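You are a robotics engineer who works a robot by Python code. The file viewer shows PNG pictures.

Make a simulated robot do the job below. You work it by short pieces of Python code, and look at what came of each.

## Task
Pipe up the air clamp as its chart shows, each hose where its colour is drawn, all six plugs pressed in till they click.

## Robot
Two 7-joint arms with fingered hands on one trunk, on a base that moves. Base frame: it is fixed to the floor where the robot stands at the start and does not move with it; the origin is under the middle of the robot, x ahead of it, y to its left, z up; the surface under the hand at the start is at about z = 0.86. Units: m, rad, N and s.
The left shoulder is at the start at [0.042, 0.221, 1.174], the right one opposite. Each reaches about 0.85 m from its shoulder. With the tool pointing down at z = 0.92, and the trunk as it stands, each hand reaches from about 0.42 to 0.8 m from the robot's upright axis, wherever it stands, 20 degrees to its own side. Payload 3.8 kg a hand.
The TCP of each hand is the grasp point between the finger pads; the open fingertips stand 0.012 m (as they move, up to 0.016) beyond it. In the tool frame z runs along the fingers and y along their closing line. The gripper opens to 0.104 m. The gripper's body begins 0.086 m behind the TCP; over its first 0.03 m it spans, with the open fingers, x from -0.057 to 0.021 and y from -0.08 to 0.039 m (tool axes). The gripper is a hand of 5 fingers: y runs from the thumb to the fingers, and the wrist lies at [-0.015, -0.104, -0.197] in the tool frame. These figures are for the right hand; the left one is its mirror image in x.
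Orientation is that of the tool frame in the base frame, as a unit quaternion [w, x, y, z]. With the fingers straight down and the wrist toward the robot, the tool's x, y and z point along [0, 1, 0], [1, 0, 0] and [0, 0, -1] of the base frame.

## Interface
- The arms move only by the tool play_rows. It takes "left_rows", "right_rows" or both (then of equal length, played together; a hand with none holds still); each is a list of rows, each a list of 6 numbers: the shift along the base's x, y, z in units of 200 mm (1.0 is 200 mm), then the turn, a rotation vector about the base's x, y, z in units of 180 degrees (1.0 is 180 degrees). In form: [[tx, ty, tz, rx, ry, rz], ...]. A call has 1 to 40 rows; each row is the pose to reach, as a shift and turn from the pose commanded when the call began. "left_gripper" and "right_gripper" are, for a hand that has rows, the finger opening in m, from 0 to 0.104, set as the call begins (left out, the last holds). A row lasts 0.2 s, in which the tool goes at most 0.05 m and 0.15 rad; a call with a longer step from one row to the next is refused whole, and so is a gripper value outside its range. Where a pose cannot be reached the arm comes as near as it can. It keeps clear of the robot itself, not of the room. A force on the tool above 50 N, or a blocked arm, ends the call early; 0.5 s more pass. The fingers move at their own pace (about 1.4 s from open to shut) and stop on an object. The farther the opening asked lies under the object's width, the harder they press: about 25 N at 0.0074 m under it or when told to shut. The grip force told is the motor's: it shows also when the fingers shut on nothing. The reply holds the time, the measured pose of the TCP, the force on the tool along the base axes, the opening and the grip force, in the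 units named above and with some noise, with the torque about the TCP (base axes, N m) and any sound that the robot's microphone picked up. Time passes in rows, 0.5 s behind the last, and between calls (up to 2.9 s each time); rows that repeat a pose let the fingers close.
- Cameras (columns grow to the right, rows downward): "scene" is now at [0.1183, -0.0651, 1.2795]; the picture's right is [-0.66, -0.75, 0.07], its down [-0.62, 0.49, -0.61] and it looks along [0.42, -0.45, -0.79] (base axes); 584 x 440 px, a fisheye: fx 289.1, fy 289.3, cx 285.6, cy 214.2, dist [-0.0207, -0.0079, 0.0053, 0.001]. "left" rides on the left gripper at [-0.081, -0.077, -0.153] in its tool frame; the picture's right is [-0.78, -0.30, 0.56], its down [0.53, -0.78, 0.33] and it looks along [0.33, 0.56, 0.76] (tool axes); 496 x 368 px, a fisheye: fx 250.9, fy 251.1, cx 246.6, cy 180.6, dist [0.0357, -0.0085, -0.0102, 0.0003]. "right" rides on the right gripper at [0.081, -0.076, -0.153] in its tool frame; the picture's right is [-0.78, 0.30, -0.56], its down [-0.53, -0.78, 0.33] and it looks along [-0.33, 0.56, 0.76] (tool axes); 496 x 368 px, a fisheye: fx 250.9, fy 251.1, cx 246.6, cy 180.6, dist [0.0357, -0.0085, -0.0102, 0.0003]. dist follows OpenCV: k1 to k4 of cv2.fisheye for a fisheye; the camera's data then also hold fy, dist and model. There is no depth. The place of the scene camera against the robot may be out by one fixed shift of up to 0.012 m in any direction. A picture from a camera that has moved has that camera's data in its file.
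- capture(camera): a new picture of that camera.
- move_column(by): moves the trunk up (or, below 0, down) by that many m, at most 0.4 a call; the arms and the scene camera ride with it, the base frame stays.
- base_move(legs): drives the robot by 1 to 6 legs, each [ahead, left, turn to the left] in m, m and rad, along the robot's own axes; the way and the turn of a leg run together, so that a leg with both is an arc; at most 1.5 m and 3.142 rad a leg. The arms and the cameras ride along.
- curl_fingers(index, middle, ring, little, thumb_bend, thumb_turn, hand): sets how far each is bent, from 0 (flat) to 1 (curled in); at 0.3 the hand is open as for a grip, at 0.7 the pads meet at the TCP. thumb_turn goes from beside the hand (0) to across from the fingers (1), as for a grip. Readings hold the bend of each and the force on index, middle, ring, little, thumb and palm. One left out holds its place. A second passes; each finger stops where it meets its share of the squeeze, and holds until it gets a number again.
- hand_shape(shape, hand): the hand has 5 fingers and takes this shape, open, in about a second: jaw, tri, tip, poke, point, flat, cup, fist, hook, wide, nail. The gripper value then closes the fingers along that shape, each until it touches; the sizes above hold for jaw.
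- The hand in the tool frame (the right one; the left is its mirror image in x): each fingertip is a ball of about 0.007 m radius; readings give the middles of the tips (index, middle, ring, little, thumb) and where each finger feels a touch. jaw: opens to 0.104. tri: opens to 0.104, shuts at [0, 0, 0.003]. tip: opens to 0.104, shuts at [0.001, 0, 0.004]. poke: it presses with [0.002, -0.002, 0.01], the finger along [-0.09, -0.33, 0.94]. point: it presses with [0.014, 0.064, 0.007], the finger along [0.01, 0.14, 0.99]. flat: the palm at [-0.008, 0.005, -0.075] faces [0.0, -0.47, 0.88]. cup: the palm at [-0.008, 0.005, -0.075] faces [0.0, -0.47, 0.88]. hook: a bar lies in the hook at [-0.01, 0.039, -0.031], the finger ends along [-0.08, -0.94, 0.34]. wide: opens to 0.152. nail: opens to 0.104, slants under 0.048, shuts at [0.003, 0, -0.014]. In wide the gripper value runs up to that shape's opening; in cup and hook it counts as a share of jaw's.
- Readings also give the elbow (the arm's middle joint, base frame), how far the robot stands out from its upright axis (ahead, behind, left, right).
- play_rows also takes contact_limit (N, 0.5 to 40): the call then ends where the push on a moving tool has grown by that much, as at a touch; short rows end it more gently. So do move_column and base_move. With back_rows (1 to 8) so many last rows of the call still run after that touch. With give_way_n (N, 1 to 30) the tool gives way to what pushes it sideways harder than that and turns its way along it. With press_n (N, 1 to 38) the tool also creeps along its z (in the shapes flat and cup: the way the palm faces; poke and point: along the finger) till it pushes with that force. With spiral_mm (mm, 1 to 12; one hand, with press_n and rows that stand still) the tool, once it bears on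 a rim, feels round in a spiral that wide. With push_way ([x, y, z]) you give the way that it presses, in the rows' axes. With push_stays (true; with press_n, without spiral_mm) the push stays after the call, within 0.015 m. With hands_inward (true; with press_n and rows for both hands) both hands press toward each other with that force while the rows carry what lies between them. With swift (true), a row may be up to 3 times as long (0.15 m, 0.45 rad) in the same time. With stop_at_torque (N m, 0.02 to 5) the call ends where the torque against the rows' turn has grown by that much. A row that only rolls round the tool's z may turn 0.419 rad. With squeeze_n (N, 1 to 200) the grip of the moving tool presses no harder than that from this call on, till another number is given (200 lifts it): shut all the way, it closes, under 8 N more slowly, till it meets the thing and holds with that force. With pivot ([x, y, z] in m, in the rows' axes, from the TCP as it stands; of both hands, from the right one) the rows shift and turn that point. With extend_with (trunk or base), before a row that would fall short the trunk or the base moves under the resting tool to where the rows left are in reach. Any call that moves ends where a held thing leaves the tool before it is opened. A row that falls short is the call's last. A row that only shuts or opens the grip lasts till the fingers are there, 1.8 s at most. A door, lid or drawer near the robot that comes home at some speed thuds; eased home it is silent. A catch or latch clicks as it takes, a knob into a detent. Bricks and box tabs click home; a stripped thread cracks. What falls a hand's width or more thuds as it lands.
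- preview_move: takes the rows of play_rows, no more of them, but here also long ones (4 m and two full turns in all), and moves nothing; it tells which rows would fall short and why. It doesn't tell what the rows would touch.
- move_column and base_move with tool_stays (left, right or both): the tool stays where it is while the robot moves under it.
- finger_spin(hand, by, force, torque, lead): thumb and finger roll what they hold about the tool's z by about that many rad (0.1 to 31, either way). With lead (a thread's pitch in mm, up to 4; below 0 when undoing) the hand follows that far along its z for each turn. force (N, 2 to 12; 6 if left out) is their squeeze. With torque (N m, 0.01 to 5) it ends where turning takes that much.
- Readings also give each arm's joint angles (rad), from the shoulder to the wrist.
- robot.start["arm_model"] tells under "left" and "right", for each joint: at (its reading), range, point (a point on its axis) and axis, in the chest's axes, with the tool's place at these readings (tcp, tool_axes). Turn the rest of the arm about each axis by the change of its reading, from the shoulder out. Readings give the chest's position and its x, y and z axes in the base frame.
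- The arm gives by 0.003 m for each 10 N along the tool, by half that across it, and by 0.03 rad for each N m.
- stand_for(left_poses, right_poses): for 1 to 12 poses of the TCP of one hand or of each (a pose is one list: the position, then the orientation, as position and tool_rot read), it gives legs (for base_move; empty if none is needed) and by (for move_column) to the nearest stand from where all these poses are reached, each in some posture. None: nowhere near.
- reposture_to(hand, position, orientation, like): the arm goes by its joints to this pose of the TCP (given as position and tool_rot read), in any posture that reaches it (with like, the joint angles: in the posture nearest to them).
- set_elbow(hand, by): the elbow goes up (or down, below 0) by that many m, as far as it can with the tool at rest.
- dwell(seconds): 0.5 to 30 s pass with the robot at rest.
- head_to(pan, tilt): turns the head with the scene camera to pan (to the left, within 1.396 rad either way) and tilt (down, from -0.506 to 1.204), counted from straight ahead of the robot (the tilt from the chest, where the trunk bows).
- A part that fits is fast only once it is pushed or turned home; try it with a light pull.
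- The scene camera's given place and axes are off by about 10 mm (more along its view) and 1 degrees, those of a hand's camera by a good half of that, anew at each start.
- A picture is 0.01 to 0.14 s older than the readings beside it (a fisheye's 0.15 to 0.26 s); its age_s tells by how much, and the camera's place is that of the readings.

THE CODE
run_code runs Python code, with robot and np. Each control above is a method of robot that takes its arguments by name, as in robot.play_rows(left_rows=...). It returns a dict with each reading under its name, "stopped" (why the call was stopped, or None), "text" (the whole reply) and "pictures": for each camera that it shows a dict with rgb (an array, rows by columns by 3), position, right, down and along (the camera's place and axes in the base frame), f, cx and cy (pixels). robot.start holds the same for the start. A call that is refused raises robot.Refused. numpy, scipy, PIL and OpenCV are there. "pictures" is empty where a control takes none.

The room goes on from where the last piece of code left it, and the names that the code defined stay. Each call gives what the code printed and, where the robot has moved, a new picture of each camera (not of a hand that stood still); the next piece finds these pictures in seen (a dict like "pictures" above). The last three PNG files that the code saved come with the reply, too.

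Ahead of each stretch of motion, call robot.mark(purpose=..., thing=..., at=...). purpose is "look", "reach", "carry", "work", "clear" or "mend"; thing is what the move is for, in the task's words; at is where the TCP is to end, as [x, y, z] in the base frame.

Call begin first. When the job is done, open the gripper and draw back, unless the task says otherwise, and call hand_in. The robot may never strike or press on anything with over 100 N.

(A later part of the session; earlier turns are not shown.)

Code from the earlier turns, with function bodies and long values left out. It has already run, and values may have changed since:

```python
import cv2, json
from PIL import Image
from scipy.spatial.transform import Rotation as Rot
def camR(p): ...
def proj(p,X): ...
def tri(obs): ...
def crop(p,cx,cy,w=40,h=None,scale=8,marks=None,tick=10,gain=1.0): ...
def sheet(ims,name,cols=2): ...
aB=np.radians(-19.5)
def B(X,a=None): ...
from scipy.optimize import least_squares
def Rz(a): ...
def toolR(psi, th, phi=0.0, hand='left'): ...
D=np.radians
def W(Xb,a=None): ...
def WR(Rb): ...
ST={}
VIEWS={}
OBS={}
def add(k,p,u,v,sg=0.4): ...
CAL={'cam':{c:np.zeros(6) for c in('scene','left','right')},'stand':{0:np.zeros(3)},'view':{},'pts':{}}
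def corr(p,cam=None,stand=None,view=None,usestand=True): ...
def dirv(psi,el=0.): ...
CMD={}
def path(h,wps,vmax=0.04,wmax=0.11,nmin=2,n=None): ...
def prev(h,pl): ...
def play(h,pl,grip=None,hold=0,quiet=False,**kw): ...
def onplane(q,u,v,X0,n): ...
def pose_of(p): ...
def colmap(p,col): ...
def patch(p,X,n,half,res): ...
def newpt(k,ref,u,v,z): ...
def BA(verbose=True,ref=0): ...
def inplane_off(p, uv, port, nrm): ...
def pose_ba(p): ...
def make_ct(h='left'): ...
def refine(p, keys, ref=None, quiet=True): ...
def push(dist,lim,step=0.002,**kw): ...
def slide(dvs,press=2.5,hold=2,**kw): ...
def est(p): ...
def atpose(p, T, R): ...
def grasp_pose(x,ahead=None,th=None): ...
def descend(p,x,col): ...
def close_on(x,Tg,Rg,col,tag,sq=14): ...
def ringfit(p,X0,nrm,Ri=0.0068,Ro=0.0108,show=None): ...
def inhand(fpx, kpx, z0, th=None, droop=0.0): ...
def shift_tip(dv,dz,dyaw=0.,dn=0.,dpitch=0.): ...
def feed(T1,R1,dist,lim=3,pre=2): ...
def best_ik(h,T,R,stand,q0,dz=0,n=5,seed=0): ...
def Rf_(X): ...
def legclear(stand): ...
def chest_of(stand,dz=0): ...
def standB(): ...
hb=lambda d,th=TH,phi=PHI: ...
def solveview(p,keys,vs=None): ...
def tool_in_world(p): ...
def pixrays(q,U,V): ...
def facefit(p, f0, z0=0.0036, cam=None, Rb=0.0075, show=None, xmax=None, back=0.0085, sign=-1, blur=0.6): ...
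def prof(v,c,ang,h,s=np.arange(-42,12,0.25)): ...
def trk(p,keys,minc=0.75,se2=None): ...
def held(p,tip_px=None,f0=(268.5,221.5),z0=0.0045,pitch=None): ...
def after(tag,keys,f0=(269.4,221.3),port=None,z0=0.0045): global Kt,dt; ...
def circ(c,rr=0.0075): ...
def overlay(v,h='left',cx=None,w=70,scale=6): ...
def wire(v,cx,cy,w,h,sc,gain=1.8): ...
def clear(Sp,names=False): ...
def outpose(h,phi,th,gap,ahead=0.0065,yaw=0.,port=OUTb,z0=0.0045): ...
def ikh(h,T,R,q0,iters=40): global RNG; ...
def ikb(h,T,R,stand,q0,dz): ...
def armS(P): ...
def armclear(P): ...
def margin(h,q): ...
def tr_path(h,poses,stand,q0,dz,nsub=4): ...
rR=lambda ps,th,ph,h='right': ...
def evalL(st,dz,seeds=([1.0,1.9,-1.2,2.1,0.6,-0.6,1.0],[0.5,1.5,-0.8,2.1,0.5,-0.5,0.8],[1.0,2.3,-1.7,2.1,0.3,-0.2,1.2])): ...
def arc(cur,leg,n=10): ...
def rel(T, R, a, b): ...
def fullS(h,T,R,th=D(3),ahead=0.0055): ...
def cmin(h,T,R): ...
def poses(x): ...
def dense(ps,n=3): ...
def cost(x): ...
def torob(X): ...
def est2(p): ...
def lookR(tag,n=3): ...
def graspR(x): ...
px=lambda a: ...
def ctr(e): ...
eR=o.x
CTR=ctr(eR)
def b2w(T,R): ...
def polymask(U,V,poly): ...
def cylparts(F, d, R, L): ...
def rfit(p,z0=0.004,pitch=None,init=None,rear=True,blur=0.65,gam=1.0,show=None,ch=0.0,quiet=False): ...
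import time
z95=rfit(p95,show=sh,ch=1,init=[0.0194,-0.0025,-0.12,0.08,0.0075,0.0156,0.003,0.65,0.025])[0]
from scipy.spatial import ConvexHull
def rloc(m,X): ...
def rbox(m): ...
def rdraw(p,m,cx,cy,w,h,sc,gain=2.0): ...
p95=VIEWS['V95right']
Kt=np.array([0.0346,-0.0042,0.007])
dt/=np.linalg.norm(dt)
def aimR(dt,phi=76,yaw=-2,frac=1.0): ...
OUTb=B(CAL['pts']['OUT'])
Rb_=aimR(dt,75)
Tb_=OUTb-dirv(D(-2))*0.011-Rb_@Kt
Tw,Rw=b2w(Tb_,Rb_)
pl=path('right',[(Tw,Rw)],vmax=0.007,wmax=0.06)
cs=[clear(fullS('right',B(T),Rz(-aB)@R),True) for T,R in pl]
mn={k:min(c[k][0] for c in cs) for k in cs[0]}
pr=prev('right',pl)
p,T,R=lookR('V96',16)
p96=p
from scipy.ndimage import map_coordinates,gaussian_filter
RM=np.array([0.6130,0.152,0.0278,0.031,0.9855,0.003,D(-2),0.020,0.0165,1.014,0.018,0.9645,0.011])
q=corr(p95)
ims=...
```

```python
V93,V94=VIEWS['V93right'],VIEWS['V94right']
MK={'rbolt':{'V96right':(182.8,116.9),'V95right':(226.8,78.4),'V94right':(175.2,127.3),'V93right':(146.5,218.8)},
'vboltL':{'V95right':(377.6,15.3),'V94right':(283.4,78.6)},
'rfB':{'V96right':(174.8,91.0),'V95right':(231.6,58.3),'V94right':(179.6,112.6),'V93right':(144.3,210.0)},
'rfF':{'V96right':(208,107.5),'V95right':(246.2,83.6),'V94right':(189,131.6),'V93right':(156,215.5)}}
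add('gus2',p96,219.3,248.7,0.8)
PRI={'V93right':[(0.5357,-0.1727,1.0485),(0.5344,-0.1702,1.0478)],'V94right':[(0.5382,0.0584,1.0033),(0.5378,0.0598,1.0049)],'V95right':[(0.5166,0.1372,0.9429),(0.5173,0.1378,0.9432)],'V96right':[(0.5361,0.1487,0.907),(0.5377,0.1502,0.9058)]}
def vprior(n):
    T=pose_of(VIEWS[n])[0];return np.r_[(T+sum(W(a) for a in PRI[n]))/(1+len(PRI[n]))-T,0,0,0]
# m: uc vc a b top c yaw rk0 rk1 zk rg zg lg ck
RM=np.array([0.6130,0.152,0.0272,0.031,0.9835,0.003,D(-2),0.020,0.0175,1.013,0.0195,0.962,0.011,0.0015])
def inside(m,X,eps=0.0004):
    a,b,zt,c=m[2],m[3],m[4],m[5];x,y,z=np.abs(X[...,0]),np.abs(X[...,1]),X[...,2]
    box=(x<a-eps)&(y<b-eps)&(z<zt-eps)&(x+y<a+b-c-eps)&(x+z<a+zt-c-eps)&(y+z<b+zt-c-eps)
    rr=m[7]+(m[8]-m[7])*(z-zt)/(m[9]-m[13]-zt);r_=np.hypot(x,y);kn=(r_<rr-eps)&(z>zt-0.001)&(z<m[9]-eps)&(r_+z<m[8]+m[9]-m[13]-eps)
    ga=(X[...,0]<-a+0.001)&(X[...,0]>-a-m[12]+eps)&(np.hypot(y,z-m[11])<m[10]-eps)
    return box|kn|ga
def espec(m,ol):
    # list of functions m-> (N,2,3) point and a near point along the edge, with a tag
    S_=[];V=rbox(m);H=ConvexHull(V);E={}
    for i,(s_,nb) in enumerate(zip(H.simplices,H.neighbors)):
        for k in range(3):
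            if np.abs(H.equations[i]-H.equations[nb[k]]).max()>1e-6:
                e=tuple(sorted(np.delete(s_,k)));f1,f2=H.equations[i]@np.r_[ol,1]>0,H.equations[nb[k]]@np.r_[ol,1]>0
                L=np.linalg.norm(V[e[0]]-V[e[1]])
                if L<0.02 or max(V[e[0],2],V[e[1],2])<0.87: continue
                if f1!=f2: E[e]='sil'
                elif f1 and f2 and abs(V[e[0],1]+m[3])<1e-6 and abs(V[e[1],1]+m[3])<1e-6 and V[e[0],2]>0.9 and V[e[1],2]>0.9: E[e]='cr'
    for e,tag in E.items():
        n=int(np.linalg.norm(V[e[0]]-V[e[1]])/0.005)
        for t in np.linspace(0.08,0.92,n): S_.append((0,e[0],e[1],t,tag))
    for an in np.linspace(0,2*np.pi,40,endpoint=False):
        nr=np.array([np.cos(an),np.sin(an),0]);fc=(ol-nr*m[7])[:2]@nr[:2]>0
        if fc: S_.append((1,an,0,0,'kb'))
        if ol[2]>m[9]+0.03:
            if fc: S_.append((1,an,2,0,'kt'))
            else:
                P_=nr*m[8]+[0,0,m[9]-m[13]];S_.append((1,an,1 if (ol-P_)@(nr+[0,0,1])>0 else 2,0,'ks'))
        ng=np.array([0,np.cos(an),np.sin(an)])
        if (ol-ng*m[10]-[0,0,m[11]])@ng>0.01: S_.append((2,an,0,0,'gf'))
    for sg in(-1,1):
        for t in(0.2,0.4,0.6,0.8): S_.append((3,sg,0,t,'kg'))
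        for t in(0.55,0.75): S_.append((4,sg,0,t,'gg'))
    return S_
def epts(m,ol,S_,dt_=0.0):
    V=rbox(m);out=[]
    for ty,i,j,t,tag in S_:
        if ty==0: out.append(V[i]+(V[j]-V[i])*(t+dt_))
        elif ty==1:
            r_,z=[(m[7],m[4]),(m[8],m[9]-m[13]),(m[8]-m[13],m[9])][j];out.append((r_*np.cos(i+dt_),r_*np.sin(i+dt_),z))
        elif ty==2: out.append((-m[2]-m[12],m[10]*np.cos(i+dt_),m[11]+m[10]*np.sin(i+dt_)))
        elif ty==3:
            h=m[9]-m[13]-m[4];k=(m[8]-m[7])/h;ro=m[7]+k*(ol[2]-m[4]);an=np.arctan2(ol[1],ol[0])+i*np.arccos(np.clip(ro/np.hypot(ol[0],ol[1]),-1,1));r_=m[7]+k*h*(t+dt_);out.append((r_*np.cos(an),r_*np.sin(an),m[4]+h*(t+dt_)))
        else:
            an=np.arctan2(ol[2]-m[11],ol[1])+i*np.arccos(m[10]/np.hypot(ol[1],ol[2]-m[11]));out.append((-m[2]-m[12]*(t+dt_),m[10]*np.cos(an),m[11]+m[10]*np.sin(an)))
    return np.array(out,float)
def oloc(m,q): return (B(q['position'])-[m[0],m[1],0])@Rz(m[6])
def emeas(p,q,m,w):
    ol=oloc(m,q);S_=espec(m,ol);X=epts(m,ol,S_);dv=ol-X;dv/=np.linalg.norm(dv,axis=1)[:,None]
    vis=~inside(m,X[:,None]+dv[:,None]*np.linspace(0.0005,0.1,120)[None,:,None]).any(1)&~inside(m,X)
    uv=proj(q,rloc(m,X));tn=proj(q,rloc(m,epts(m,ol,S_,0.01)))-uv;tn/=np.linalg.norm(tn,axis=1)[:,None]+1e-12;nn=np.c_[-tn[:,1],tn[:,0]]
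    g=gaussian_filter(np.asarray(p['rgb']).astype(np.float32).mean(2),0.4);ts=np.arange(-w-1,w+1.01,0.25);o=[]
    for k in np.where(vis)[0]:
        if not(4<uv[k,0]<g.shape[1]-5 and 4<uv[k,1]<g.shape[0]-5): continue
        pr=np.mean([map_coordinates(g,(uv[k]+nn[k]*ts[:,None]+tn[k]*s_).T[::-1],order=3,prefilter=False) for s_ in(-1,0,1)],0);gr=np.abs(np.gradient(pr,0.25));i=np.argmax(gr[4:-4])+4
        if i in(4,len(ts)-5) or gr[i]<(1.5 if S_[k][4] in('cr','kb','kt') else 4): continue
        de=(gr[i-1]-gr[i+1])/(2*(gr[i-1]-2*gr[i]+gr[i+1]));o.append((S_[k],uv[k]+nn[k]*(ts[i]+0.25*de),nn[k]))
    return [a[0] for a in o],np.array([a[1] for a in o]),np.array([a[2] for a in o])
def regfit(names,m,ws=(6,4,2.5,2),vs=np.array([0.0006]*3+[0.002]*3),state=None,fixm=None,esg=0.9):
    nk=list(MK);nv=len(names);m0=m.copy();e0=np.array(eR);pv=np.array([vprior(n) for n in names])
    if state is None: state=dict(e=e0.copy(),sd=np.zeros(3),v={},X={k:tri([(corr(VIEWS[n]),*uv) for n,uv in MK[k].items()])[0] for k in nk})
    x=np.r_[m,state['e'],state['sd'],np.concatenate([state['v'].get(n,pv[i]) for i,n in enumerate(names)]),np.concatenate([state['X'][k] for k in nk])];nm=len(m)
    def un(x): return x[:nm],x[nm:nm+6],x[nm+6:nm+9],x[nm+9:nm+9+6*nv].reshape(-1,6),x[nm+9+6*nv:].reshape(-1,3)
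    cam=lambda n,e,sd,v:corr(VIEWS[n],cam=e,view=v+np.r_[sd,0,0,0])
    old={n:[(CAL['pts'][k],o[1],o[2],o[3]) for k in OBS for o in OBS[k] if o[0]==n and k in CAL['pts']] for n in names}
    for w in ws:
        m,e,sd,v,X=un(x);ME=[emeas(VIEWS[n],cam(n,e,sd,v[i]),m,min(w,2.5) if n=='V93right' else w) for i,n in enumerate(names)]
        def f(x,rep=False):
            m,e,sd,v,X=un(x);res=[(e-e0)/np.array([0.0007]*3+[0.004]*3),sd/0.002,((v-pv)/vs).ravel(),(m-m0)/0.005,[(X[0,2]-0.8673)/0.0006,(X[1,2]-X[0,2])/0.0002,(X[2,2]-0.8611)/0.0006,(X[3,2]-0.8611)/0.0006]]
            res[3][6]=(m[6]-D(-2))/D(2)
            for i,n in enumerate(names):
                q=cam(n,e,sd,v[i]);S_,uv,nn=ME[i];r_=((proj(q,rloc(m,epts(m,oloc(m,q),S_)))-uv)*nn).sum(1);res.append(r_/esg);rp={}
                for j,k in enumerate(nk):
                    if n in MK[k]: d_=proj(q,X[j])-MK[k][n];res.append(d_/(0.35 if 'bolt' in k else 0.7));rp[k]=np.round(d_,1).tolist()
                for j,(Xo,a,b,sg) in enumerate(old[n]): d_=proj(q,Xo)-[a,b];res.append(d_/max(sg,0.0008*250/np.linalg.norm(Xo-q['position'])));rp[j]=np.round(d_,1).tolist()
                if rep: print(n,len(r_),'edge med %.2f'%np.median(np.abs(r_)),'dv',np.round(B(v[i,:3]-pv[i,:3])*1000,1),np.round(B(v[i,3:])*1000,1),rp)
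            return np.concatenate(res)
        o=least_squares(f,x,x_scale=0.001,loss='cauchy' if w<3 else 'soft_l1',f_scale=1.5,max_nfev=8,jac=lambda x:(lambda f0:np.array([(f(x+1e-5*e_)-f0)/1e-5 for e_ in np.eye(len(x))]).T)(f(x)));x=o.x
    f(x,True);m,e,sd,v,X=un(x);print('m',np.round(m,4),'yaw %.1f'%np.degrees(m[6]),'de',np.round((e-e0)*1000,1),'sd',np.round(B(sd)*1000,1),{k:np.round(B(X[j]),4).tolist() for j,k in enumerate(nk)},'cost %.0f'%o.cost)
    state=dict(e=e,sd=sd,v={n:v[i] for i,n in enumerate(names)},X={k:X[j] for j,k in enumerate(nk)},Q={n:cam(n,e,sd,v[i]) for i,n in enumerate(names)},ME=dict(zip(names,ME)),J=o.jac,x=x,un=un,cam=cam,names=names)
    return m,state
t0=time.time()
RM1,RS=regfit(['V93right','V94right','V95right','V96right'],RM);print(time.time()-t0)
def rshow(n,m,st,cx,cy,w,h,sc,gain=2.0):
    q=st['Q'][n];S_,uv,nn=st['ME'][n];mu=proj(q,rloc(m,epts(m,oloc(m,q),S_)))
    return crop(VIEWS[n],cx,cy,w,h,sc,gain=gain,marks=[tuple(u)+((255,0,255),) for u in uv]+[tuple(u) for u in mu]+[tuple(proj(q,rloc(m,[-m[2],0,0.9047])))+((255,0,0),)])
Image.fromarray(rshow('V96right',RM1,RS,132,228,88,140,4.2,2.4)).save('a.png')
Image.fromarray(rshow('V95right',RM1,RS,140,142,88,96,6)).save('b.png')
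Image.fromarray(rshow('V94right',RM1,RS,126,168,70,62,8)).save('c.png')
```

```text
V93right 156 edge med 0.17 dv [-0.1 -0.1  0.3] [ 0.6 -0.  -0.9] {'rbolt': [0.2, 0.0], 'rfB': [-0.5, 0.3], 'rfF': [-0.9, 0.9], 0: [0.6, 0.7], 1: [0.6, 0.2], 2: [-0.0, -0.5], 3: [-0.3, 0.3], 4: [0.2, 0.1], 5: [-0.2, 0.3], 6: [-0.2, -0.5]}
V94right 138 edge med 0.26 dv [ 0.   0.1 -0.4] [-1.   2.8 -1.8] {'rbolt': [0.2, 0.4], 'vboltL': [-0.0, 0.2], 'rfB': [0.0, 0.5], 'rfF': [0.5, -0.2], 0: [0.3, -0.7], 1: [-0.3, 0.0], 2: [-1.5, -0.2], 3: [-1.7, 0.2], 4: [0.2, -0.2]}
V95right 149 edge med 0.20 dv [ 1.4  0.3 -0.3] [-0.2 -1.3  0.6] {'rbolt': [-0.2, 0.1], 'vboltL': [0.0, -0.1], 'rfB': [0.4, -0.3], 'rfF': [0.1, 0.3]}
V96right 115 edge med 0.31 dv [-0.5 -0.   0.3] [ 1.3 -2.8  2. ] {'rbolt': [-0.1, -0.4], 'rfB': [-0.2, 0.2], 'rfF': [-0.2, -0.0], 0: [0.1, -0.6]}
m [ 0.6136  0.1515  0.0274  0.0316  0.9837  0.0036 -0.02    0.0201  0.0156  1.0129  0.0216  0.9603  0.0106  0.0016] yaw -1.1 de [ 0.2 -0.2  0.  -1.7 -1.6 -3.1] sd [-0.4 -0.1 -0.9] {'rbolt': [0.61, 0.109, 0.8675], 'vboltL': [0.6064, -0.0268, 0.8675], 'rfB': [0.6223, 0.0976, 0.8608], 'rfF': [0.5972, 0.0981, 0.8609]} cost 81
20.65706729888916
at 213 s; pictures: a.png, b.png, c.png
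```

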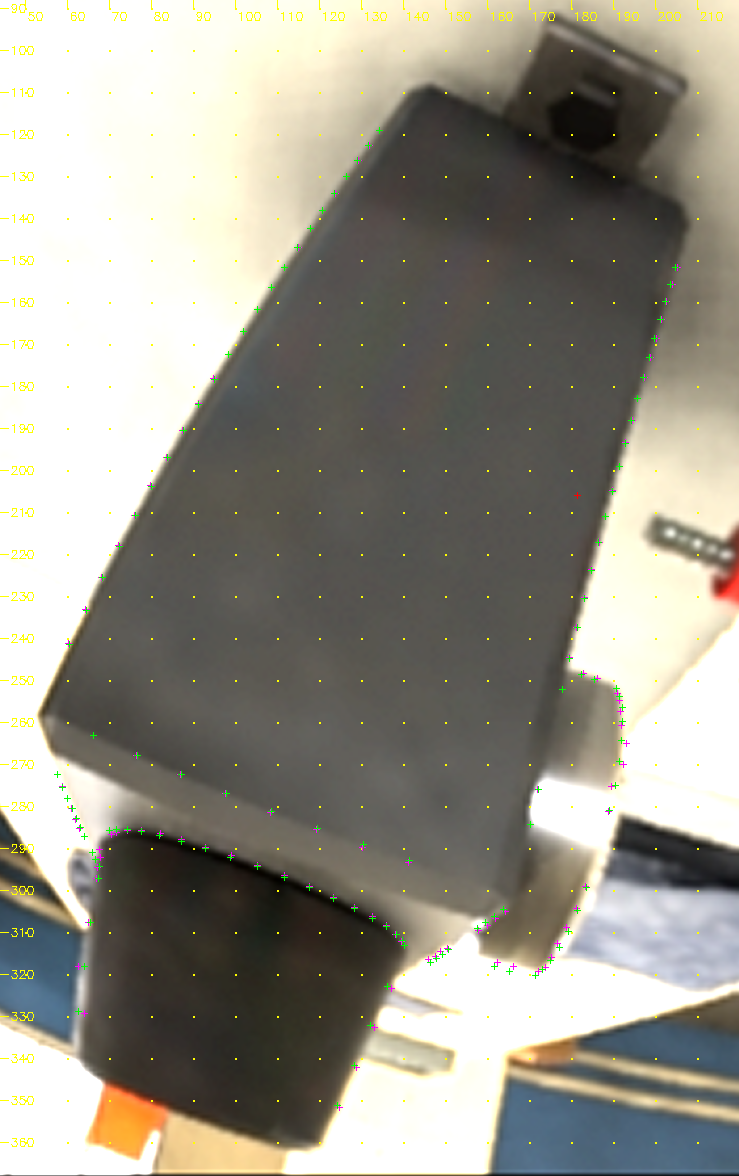

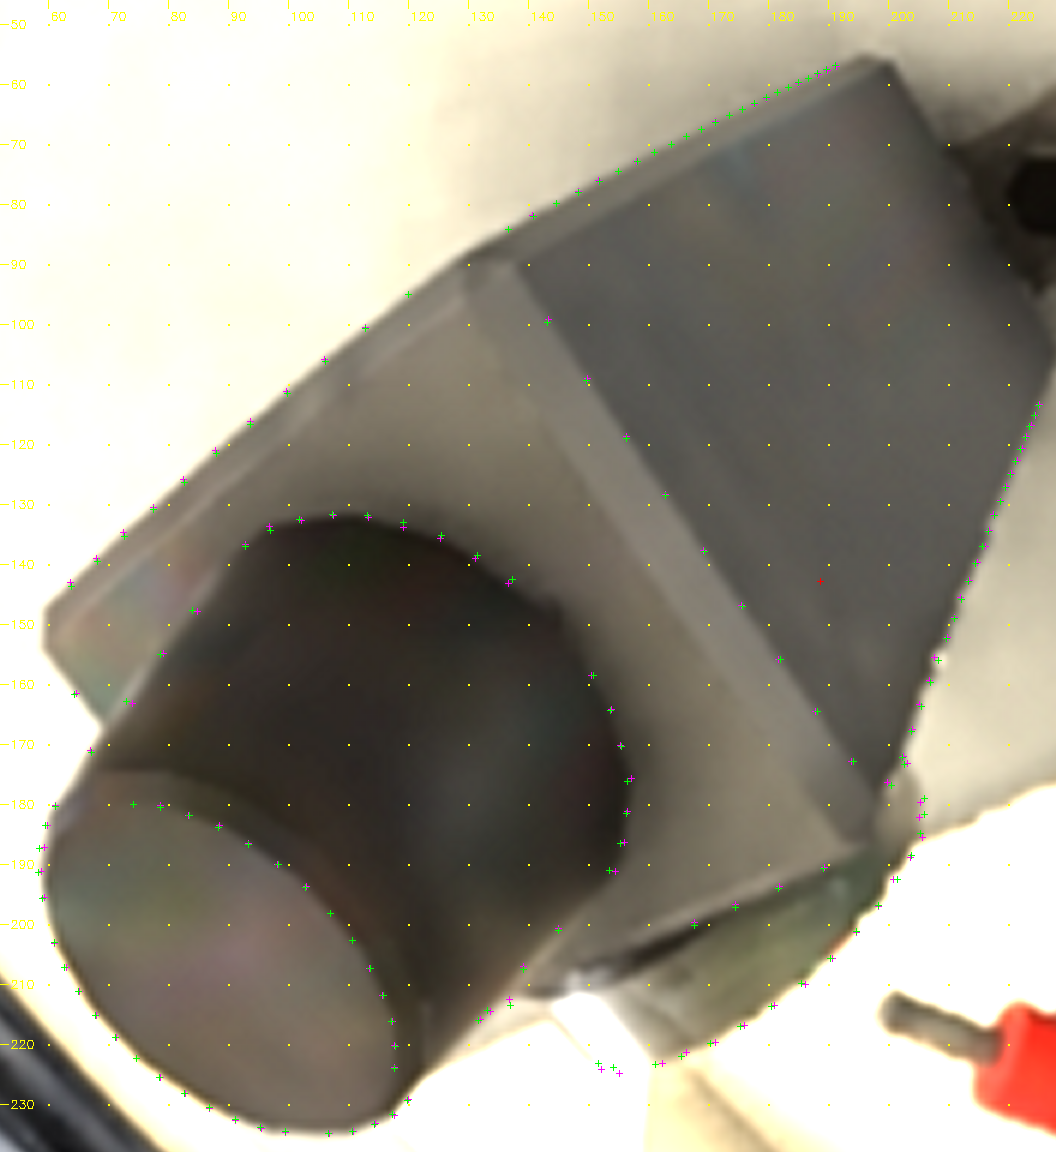

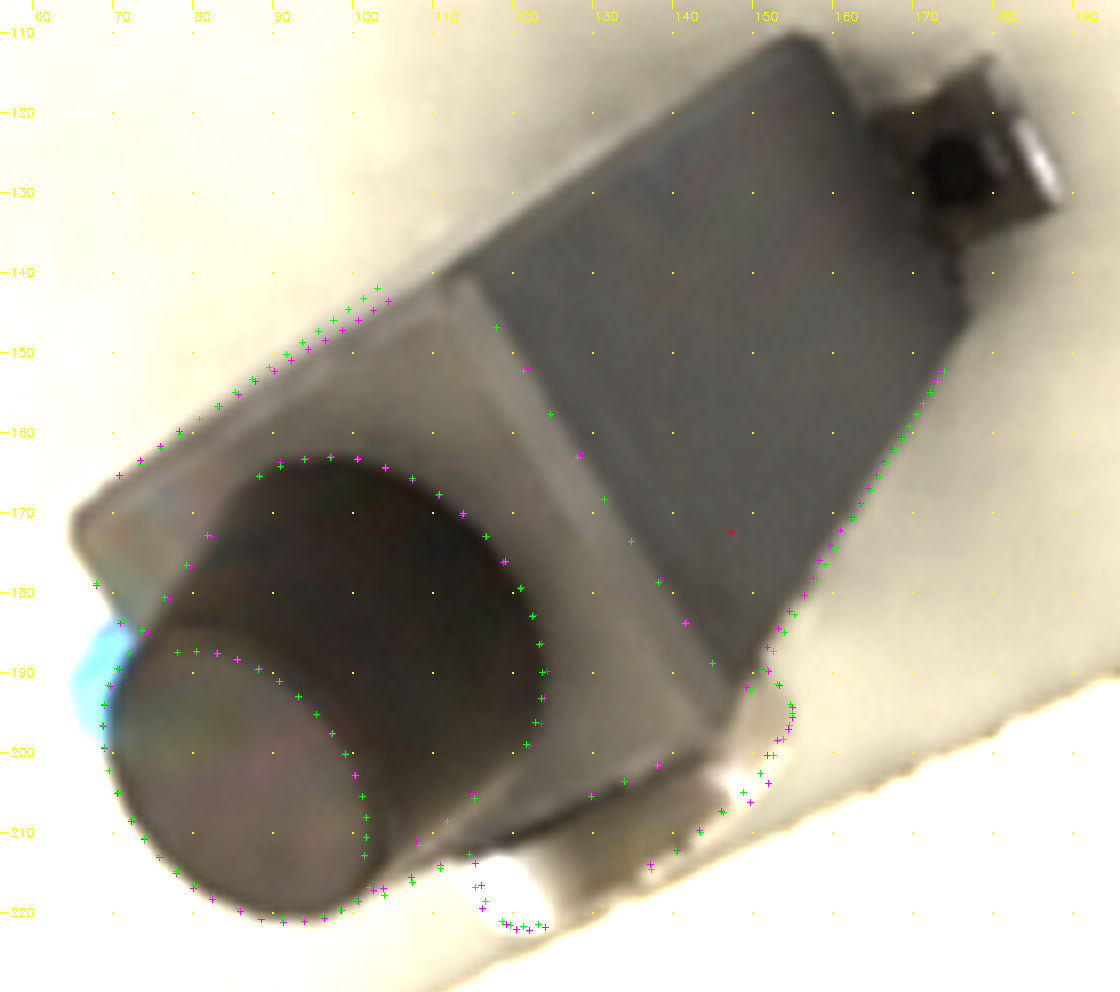

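```python
sh=[]
z96,F96,K96,d96,_=rfit(p96,z0=0.004,init=z95,ch=1,gam=2.2,blur=0.72,show=sh)
z96b,F96b,K96b,d96b,_=rfit(p96,z0=0.004,init=z95,ch=0,gam=1.0,blur=0.8,show=sh)
sheet(sh,'a.png',1)
def tipworld(q,K,d):
    Rt=camR(q)@camR(CTR).T;Tt=q['position']-Rt@CTR['position'];return Tt+Rt@K,Rt@d,Tt,Rt
PORT=rloc(RM1,[-RM1[2],0,0.9047]);NR=Rz(aB+RM1[6]);print('port',np.round(B(PORT),4))
for K,d in((K96,d96),(K96b,d96b)):
    Kw,dw,Tt,Rt=tipworld(RS['Q']['V96right'],K,d);print('tip-port (n,lat,z) mm',np.round((Kw-PORT)@NR*1000,1),'dir deg',np.round(np.degrees(dw@NR),1)[1:],'tool',np.round(B(Tt),4))
rr=Kw-RS['Q']['V96right']['position'];print('ray',np.round(rr@NR/np.linalg.norm(rr),2))
# spread of the fit
C=np.linalg.inv(RS['J'].T@RS['J'])
def g(x):
    m,e,sd,v,X=RS['un'](x);Kw=tipworld(RS['cam']('V96right',e,sd,v[3]),K96,d96)[0];return (Kw-rloc(m,[-m[2],0,0.9047]))@NR
G=np.array([(g(RS['x']+1e-5*e_)-g(RS['x']))/1e-5 for e_ in np.eye(len(RS['x']))]).T;print('sd mm',np.round(np.sqrt(np.diag(G@C@G.T))*1000,2))
```

```text
V96right F [ 0.0199 -0.0024  0.0065] K [ 0.0351 -0.0043  0.0085] px [216.7 221.2] [197.3 213.9] yaw -7.0 pitch 7.2 R 0.0074 Ls 0.0154 rs 0.0030 blur 1.03 cost 3245 n 759
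V96right F [ 0.0195 -0.0025  0.006 ] K [ 0.0351 -0.0046  0.0076] px [217.4 221.4] [197.7 214.1] yaw -7.8 pitch 5.8 R 0.0072 Ls 0.0158 rs 0.0027 blur 0.98 cost 2971 n 662
port [0.5862 0.1521 0.9047]
tip-port (n,lat,z) mm [-13.2   2.1  -0.1] dir deg [ 1.6 -0.2] tool [0.5369 0.1503 0.9058]
tip-port (n,lat,z) mm [-13.3   1.3   0.5] dir deg [0.4 0.9] tool [0.5369 0.1503 0.9058]
ray [-0.2   0.79 -0.57]
sd mm [0.19 0.59 0.56]
at 213 s; pictures: a.png
```

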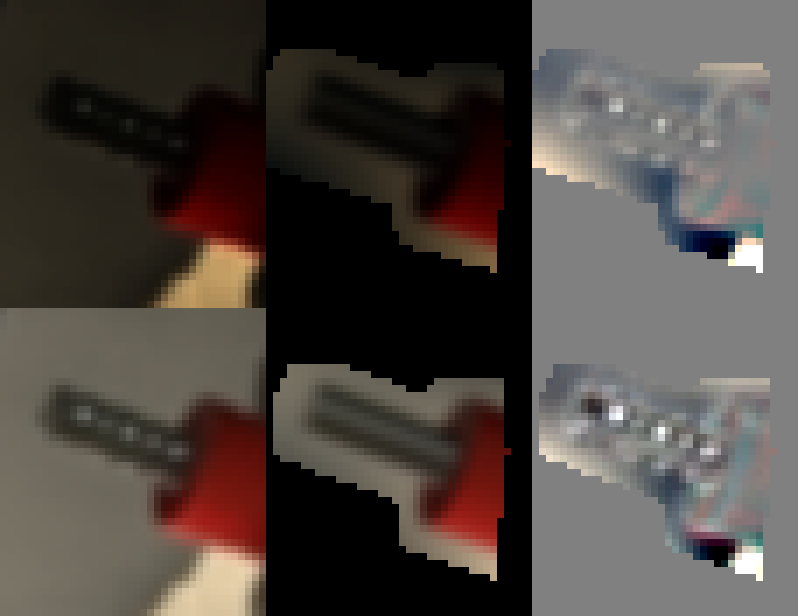

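```python
robot.mark(purpose='work',thing='press red hose plug into regulator OUT',at=(CMD['right'][0]+NR@np.array([0.0288,0,-0.001])).tolist())
T0,R0=CMD['right']
T1=T0+NR@np.array([0.009,-0.0002,-0.0013])
r=play('right',[(T0+(T1-T0)*s,R0) for s in (0.3,0.65,0.9,1.0)],hold=2,contact_limit=2.5)
print(ST['right_fingertips'],ST.get('right_touch'))
p,T,R=lookR('V97',12);p97=p
PRI['V97right']=[tuple(B(ST['right_position'])),tuple(B(CMD['right'][0]))];print(np.round(B(T),4))
sheet([crop(p,215,215,45,32,10,gain=1.8),crop(p,186,110,45,32,10,gain=3.5,tick=5)],'a.png',1)
```

```text
t=214.0 stopped=None
right pos [ 0.5659 -0.0397  0.9064] bench [0.5467 0.1515 0.9064] F [0.4, -0.3, -0.6] Fb [ 0.5 -0.1 -0.6] T [-0.01, 0.03, 0.04] open 0.0092 grip 9.9 ff [4.1, 4.7, 0.0, 0.0, 8.1, 0.0]
   q [1.335, 0.723, -1.203, 1.248, -1.819, 0.92, 0.058] elbow_b [ 0.461 -0.336  1.065]
{'left_mean force': [-0.02, -0.28, 0.3], 'right_mean force': [0.09, -0.31, -0.66], 'right_touch': [[0.0082, 0.0059, 0.0041], [-0.0059, 0.007, 0.0035], None, None, [0.0003, -0.0065, 0.0036]], "right joints allow a turn about the tool's z of": [4.189, -1.222], 'stops so far': 1}
   n=6 err_b [-0.      0.0017  0.0019] rot [-0.    -0.003  0.   ]
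[[0.0091, 0.0106, 0.0036], [-0.0092, 0.011, 0.0039], [-0.0246, -0.0035, -0.0661], [-0.0366, -0.0062, -0.0701], [-0.0003, -0.0126, 0.0027]] [[0.0082, 0.0059, 0.0041], [-0.0059, 0.007, 0.0035], None, None, [0.0003, -0.0065, 0.0036]]
[0.5461 0.1515 0.9051]
at 214 s; pictures: scene, right, a.png
```

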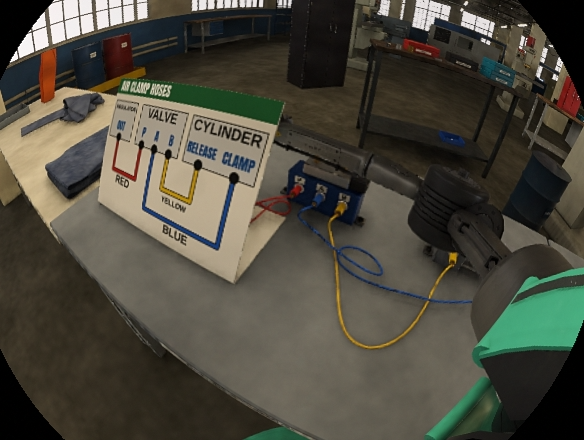

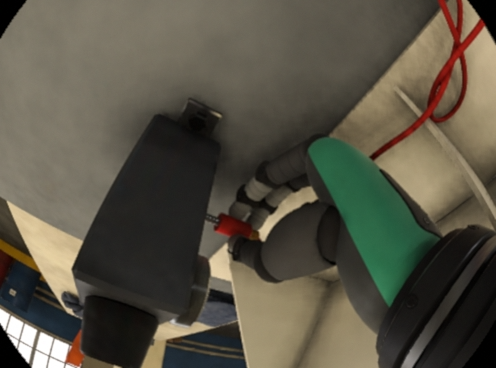

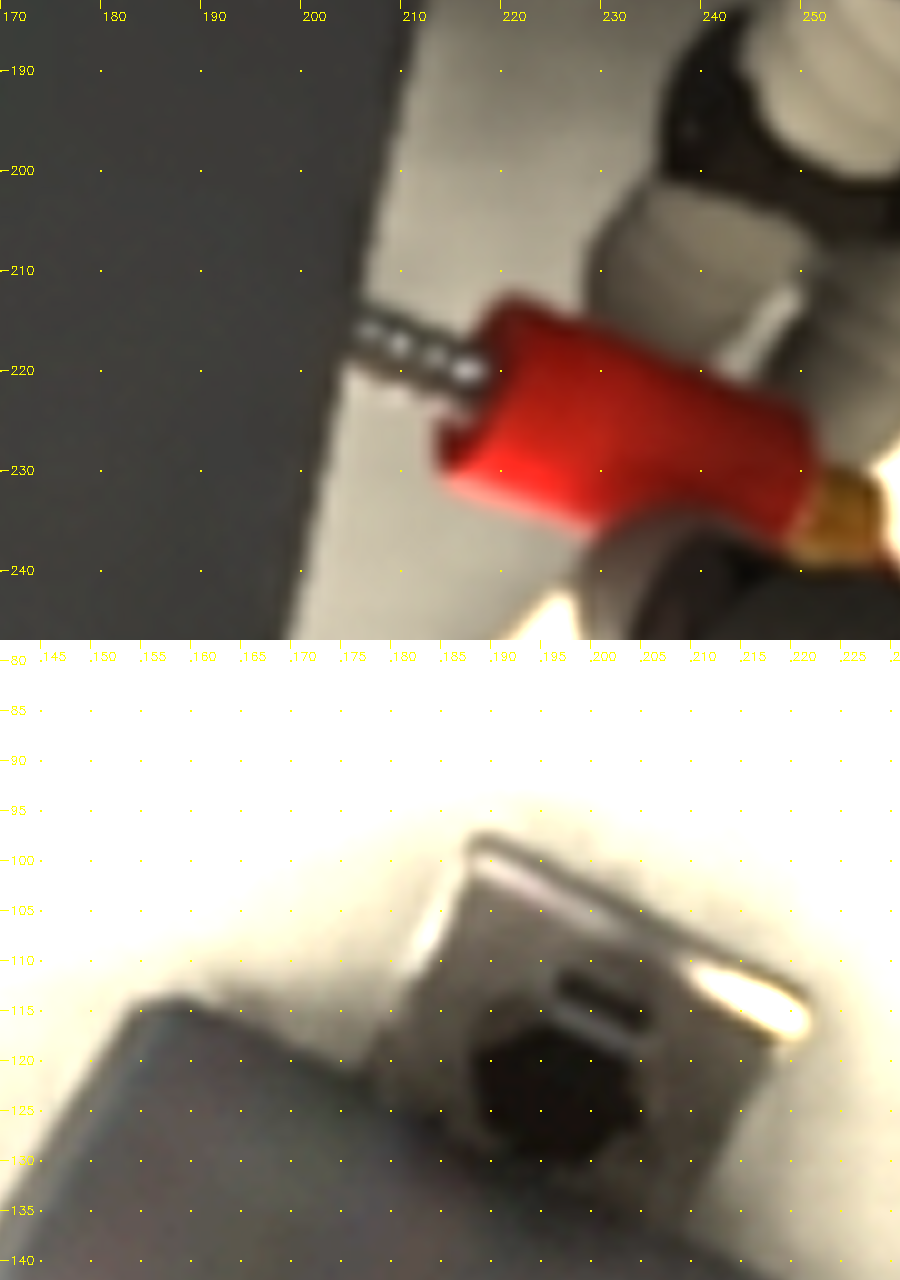

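```python
MK['rbolt']['V97right']=(196.3,123.2);MK['rfB']['V97right']=(188.3,96.5);MK['rfF']['V97right']=(222.5,114.3)
RS['v']['V97right']=RS['v']['V96right']+(vprior('V97right')-vprior('V96right'))
RM2,RS2=regfit(['V93right','V94right','V95right','V96right','V97right'],RM1,ws=(4,2.5,2),state=RS)
PORT=rloc(RM2,[-RM2[2],0,0.9047]);NR=Rz(aB+RM2[6]);print('port',np.round(B(PORT),4))
XM=lambda v:0*v+999
sh=[]
for pp in (p96,p97): facefit(pp,(219.5,221),z0=0.004,cam=CTR,sign=1,back=0.006,show=sh)
def shiftpx(a,b,box):
    x0,x1,y0,y1=box;fa=lambda p:np.asarray(p['rgb']).astype(np.float32);A=fa(a);Bi=fa(b);A=A[...,0]-A[...,1];Bi=Bi[...,0]-Bi[...,1]
    Y,X=np.mgrid[y0:y1,x0:x1];f=lambda z:(z[2]*map_coordinates(Bi,[Y+z[1],X+z[0]],order=3)+z[3]-A[Y,X]).ravel()/4
    return np.round(least_squares(f,[0.01,0.01,1,0],loss='soft_l1',diff_step=None,x_scale=[1,1,0.1,5]).x[:2],2)
print('plug shift',shiftpx(p96,p97,(211,228,209,230)))
def tipat(px,zt): return onplane(CTR,px[0],px[1],np.array([0,0,zt]),np.array([0,0,1.]))
for n in ('V96right','V97right'):
  for zt in (0.0054,0.0064,0.0074):
    K=tipat((198.4,214.0),zt);Kw,dw,Tt,Rt=tipworld(RS2['Q'][n],K,dt);print(n,zt,'tip-port mm',np.round((Kw-PORT)@NR*1000,1),'dir deg',np.round(np.degrees(dw@NR),1)[1:],'tool',np.round(B(Tt),4))
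sheet(sh,'a.png',1)
```

```text
V93right 155 edge med 0.19 dv [-0.1 -0.1  0.3] [ 0.6  0.1 -1. ] {'rbolt': [0.1, 0.1], 'rfB': [-0.5, 0.3], 'rfF': [-0.8, 0.9], 0: [0.6, 0.8], 1: [0.6, 0.3], 2: [-0.1, -0.5], 3: [-0.4, 0.4], 4: [0.3, 0.1], 5: [-0.2, 0.3], 6: [-0.2, -0.6]}
V94right 138 edge med 0.28 dv [ 0.1  0.1 -0.4] [-1.3  3.5 -2.2] {'rbolt': [0.1, 0.5], 'vboltL': [-0.1, 0.2], 'rfB': [0.1, 0.3], 'rfF': [0.6, -0.0], 0: [0.3, -0.7], 1: [-0.3, 0.1], 2: [-1.5, -0.2], 3: [-1.7, 0.2], 4: [0.2, -0.2]}
V95right 151 edge med 0.19 dv [ 1.5  0.3 -0.3] [-0.9 -0.7  0.4] {'rbolt': [-0.3, 0.3], 'vboltL': [0.1, -0.1], 'rfB': [0.5, -0.4], 'rfF': [0.2, 0.6]}
V96right 115 edge med 0.25 dv [-0.5 -0.2  0.2] [ 1.2 -2.3  1.5] {'rbolt': [-0.3, -0.2], 'rfB': [-0.3, -0.0], 'rfF': [0.1, 0.2], 0: [0.1, -0.5]}
V97right 116 edge med 0.22 dv [-0.1  0.2  0.1] [ 0.  -1.1  0.4] {'rbolt': [0.1, -0.4], 'rfB': [0.1, 0.4], 'rfF': [-0.6, -0.4]}
m [ 0.6136  0.1518  0.0274  0.0317  0.9834  0.0036 -0.0208  0.0201  0.0157  1.0127  0.0217  0.96    0.0106  0.0016] yaw -1.2 de [ 0.3 -0.2  0.1 -1.1 -1.5 -3.5] sd [-0.4  0.1 -0.9] {'rbolt': [0.61, 0.1091, 0.8676], 'vboltL': [0.6064, -0.0268, 0.8676], 'rfB': [0.6224, 0.0975, 0.8607], 'rfF': [0.5969, 0.0981, 0.8609]} cost 94
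port [0.5862 0.1523 0.9047]
V96right front [ 0.0194 -0.0025  0.0055] px [217.8 221.4] tip px [198.5 213.5] yaw -6.3 pitch(tool) 4.5 +-0.3 r 0.0072 cost 414
V97right front [ 0.0194 -0.0026  0.0057] px [217.7 221.5] tip px [198.5 213.6] yaw -6.0 pitch(tool) 5.0 +-0.3 r 0.0073 cost 345
plug shift [-0.01  0.04]
V96right 0.0054 tip-port mm [-13.3  -0.9   1.4] dir deg [-0.7  0.4] tool [0.5369 0.1503 0.9057]
V96right 0.0064 tip-port mm [-13.5  -0.    0.8] dir deg [-0.7  0.4] tool [0.5369 0.1503 0.9057]
V96right 0.0074 tip-port mm [-13.7   0.9   0.1] dir deg [-0.7  0.4] tool [0.5369 0.1503 0.9057]
V97right 0.0054 tip-port mm [-3.   0.3  0.3] dir deg [-0.7  0.5] tool [0.5472 0.1514 0.9045]
V97right 0.0064 tip-port mm [-3.3  1.2 -0.3] dir deg [-0.7  0.5] tool [0.5472 0.1514 0.9045]
V97right 0.0074 tip-port mm [-3.5  2.1 -1. ] dir deg [-0.7  0.5] tool [0.5472 0.1514 0.9045]
at 214 s; pictures: a.png
```

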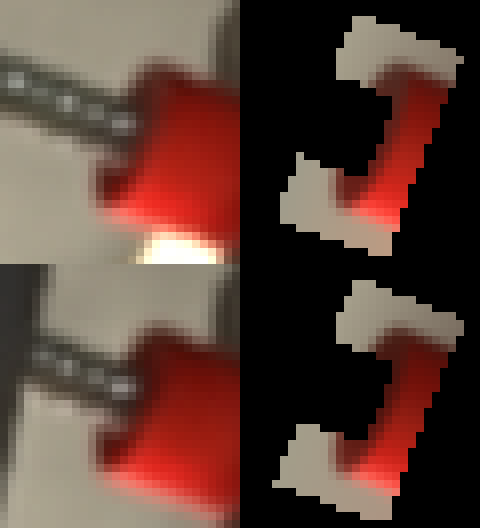

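```python
T0,R0=CMD['right']
offs=[(0.0005,-0.0009,0.0002),(0.0012,-0.0013,0.0003),(0.0022,-0.0013,0.0003),(0.0034,-0.0013,0.0003),(0.0048,-0.0013,0.0003),(0.0064,-0.0013,0.0003),(0.008,-0.0013,0.0003),(0.009,-0.0013,0.0003)]
TF0=T0+NR@np.array(offs[-1])
r=play('right',[(T0+NR@np.array(o),R0) for o in offs],hold=2,contact_limit=2.5)
print(ST['right_fingertips'],ST.get('right_touch'),r['text'][:300])
p,T,R=lookR('V98',10);p98=p
PRI['V98right']=[tuple(B(ST['right_position']))];print(np.round(B(T),4))
sheet([crop(p97,230,220,40,28,10,gain=1.8),crop(p,230,220,40,28,10,gain=1.8)],'a.png',1)
```

```text
t=216.5 stopped=stopped in row 10 (right hand): the force on the tool changed by as much as was asked; the commanded pose now lies on the row's line, as far along as the tool got
right pos [ 0.5725 -0.0456  0.9049] bench [0.5549 0.1481 0.9049] F [-1.0, -0.1, -0.3] Fb [-0.9 -0.4 -0.3] T [-0.02, -0.01, 0.0] open 0.0083 grip 12.3 ff [5.9, 6.6, 0.0, 0.0, 10.7, 0.1]
   q [1.335, 0.723, -1.194, 1.225, -1.801, 0.922, 0.028] elbow_b [ 0.459 -0.334  1.066]
{'left_mean force': [1.23, -0.15, 0.42], 'right_mean force': [-2.0, -0.14, -0.69], 'right_touch': [[0.008, 0.0076, 0.0054], [-0.006, 0.0081, 0.0046], None, None, [-0.0002, -0.0069, 0.0032]], "right joints allow a turn about the tool's z of": [4.363, -1.222], 'stops so far': 1, 'stopped in row 10 (right hand)': "the force on the tool changed by as much as was asked; the commanded pose now lies on the row's line, as far along as the tool got"}
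   n=10 err_b [-0.0008 -0.0002  0.0001] rot [ 0.001 -0.004 -0.001]
[[0.0079, 0.0112, 0.0044], [-0.0091, 0.0112, 0.0043], [-0.0246, -0.0035, -0.0661], [-0.0366, -0.0062, -0.0701], [0.0, -0.0126, 0.0032]] [[0.008, 0.0076, 0.0054], [-0.006, 0.0081, 0.0046], None, None, [-0.0002, -0.0069, 0.0032]] clock: 216.5
left_position: [-0.1033, 0.2186, 0.9972]
left_tool_rot: [0.0, 0.402, 0.915, -0.001]
left_contact_force: [0.0, 0.8, 0.0]
left_mean force: [1.23, -0.15, 0.42]
left_torque: [0.0, 0.01, -0.02]
left_opening: 0.0252
left_grasp_force: 0.0
left_shape: tri
left_bend: [0.6, 0.6, 0.95, 0.96, 0.6, 
[0.5543 0.1489 0.9059]
at 216 s; pictures: scene, right, a.png
```

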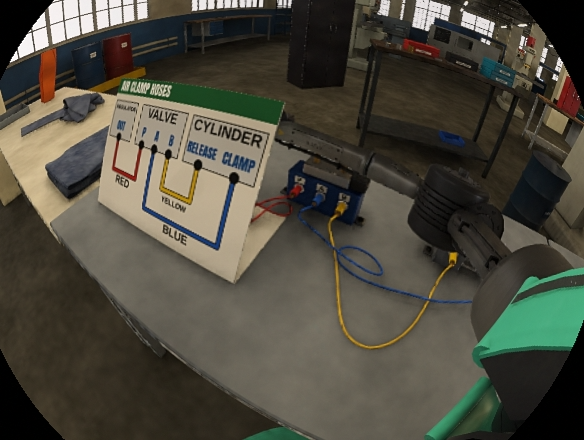

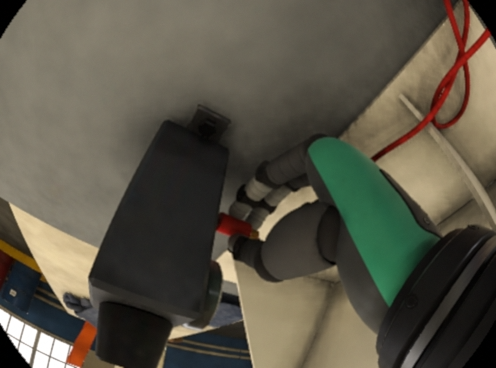

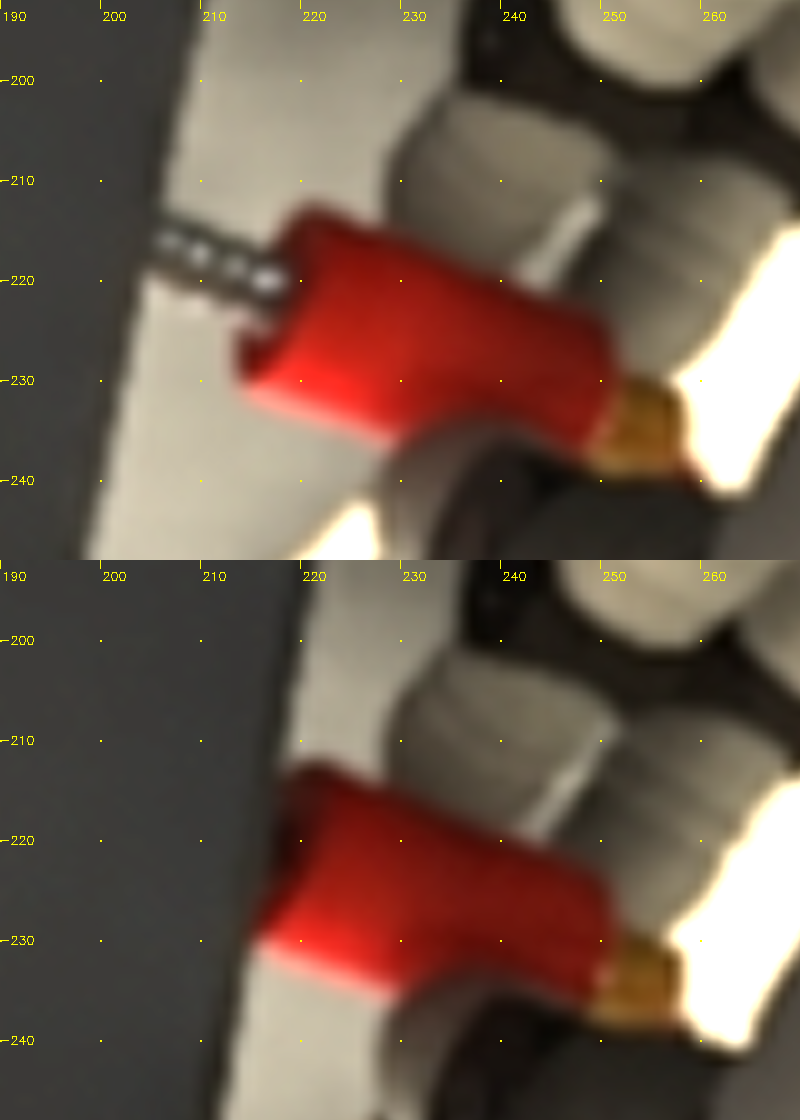

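```python
def solveR(p,prevn,ws=(5,2.5,2)):
    # this view's camera from the regulator's edges and bolt, model held fixed
    n=p['name'];m=RM2;e,sd=RS2['e'],RS2['sd'];pv=vprior(n);v0=RS2['v'][prevn]-vprior(prevn);v=pv+v0
    for w in ws:
        S_,uv,nn=emeas(p,RS2['cam'](n,e,sd,v),m,w)
        def f(v):
            q=RS2['cam'](n,e,sd,v);r_=((proj(q,rloc(m,epts(m,oloc(m,q),S_)))-uv)*nn).sum(1)/0.9
            return np.r_[r_,(v-pv-v0)/np.array([0.001]*3+[0.002]*3)]
        o=least_squares(f,v,x_scale=0.001,loss='cauchy',f_scale=1.5);v=o.x
    q=RS2['cam'](n,e,sd,v);RS2['v'][n]=v;RS2['Q'][n]=q;RS2['ME'][n]=(S_,uv,nn);print(n,len(S_),'med %.2f'%np.median(np.abs(o.fun[:-6]*0.9)),'bolt px',np.round(proj(q,RS2['X']['rbolt']),1));return q
K97=tipat((198.4,214.0),0.0064)
q=solveR(p98,'V97right');Kw,dw,Tt,Rt=tipworld(q,K97,dt);print('tip-port mm',np.round((Kw-PORT)@NR*1000,1),'dir',np.round(np.degrees(dw@NR),1)[1:],'tool',np.round(B(Tt),4))
print('plug shift',shiftpx(p97,p98,(222,256,209,240)))
print(np.round(B(CMD['right'][0]),4),np.round(B(TF0),4))
Image.fromarray(rshow('V98right',RM2,RS2,165,228,88,140,4.2,2.4)).save('a.png')
```

```text
V98right 117 med 0.19 bolt px [206.  129.1]
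tip-port mm [ 4.6 -0.1 -0.3] dir [-0.7  0.5] tool [0.555  0.1499 0.9045]
plug shift [ 0.   -0.24]
[0.5549 0.1481 0.9049] [0.5557 0.1483 0.9048]
at 216 s; pictures: a.png
```

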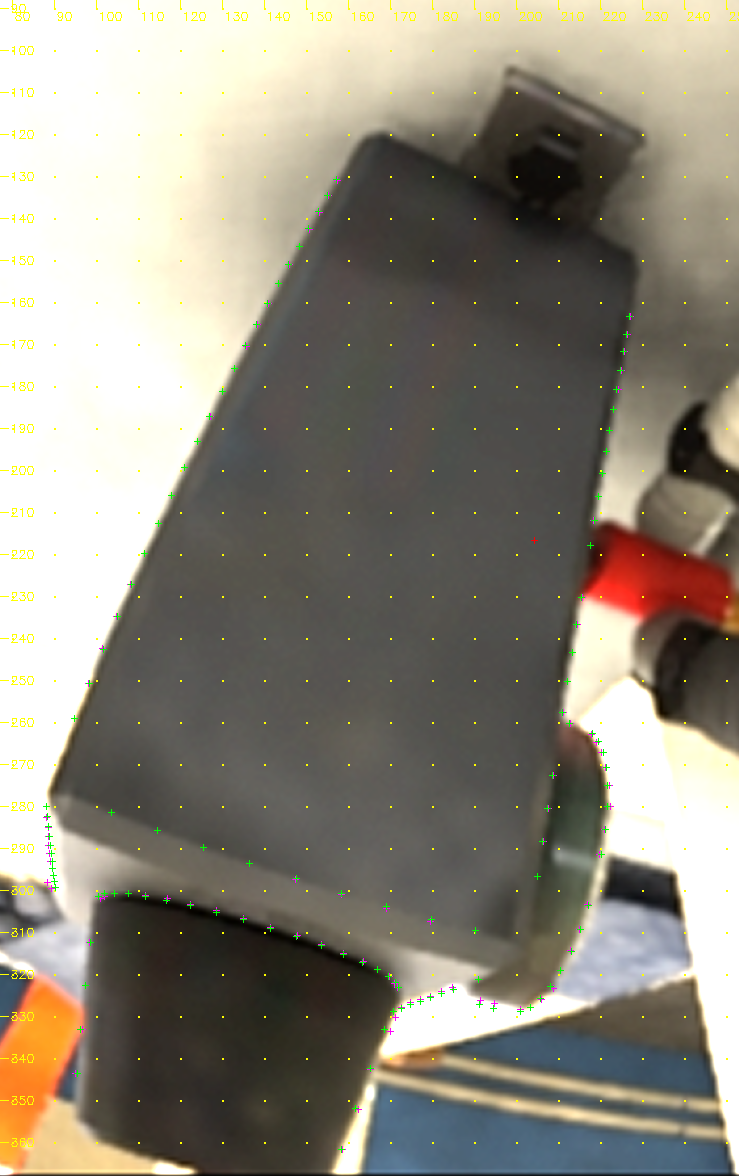

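```python
Tb,Rb2=B(Tt),Rz(-aB)@Rt
for dx in (0,0.011,0.013):
    Sp=fullS('right',Tb+dirv(RM2[6])*dx,Rb2);X=Sp[:,:3];r_=Sp[:,3]
    g=np.hypot(np.maximum(np.hypot(X[:,1]-0.1523,X[:,2]-0.960)-0.0217,0),np.maximum(np.maximum(0.5756-X[:,0],X[:,0]-0.59),0))-r_
    i=g.argmin();print(dx,'gauge',round(g[i],4),np.round(Sp[i],4),np.round((X[i]-Tb-dirv(RM2[6])*dx)@Rb2,4))
    bx=np.linalg.norm(np.maximum(np.maximum(np.array([0.5862,0.120,0.86])-X,X-np.array([0.641,0.184,0.984])),0),axis=1)-r_;o=np.argsort(bx)[:5];print([(round(bx[i],4),np.round((X[i]-Tb-dirv(RM2[6])*dx)@Rb2,3).tolist()) for i in o])
```

```text
0 gauge 0.0132 [0.5547 0.126  0.9408 0.0103] [ 0.     -0.029  -0.0323]
[(np.float64(-0.0035), [0.031, -0.0, 0.006]), (np.float64(0.0054), [0.022, 0.0, 0.005]), (np.float64(0.0103), [0.012, -0.0, 0.005]), (np.float64(0.0165), [0.009, 0.013, 0.004]), (np.float64(0.0178), [0.005, 0.0, 0.004])]
0.011 gauge 0.0045 [0.5657 0.1258 0.9408 0.0103] [ 0.     -0.029  -0.0323]
[(np.float64(-0.0035), [0.022, 0.0, 0.005]), (np.float64(-0.0035), [0.031, -0.0, 0.006]), (np.float64(-0.0007), [0.012, -0.0, 0.005]), (np.float64(0.0055), [0.009, 0.013, 0.004]), (np.float64(0.0068), [0.005, 0.0, 0.004])]
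0.013 gauge 0.0032 [0.5677 0.1258 0.9408 0.0103] [ 0.     -0.029  -0.0323]
[(np.float64(-0.0035), [0.022, 0.0, 0.005]), (np.float64(-0.0035), [0.031, -0.0, 0.006]), (np.float64(-0.0027), [0.012, -0.0, 0.005]), (np.float64(0.0035), [0.009, 0.013, 0.004]), (np.float64(0.0048), [0.005, 0.0, 0.004])]
at 216 s; pictures: none, as the robot has not moved
```

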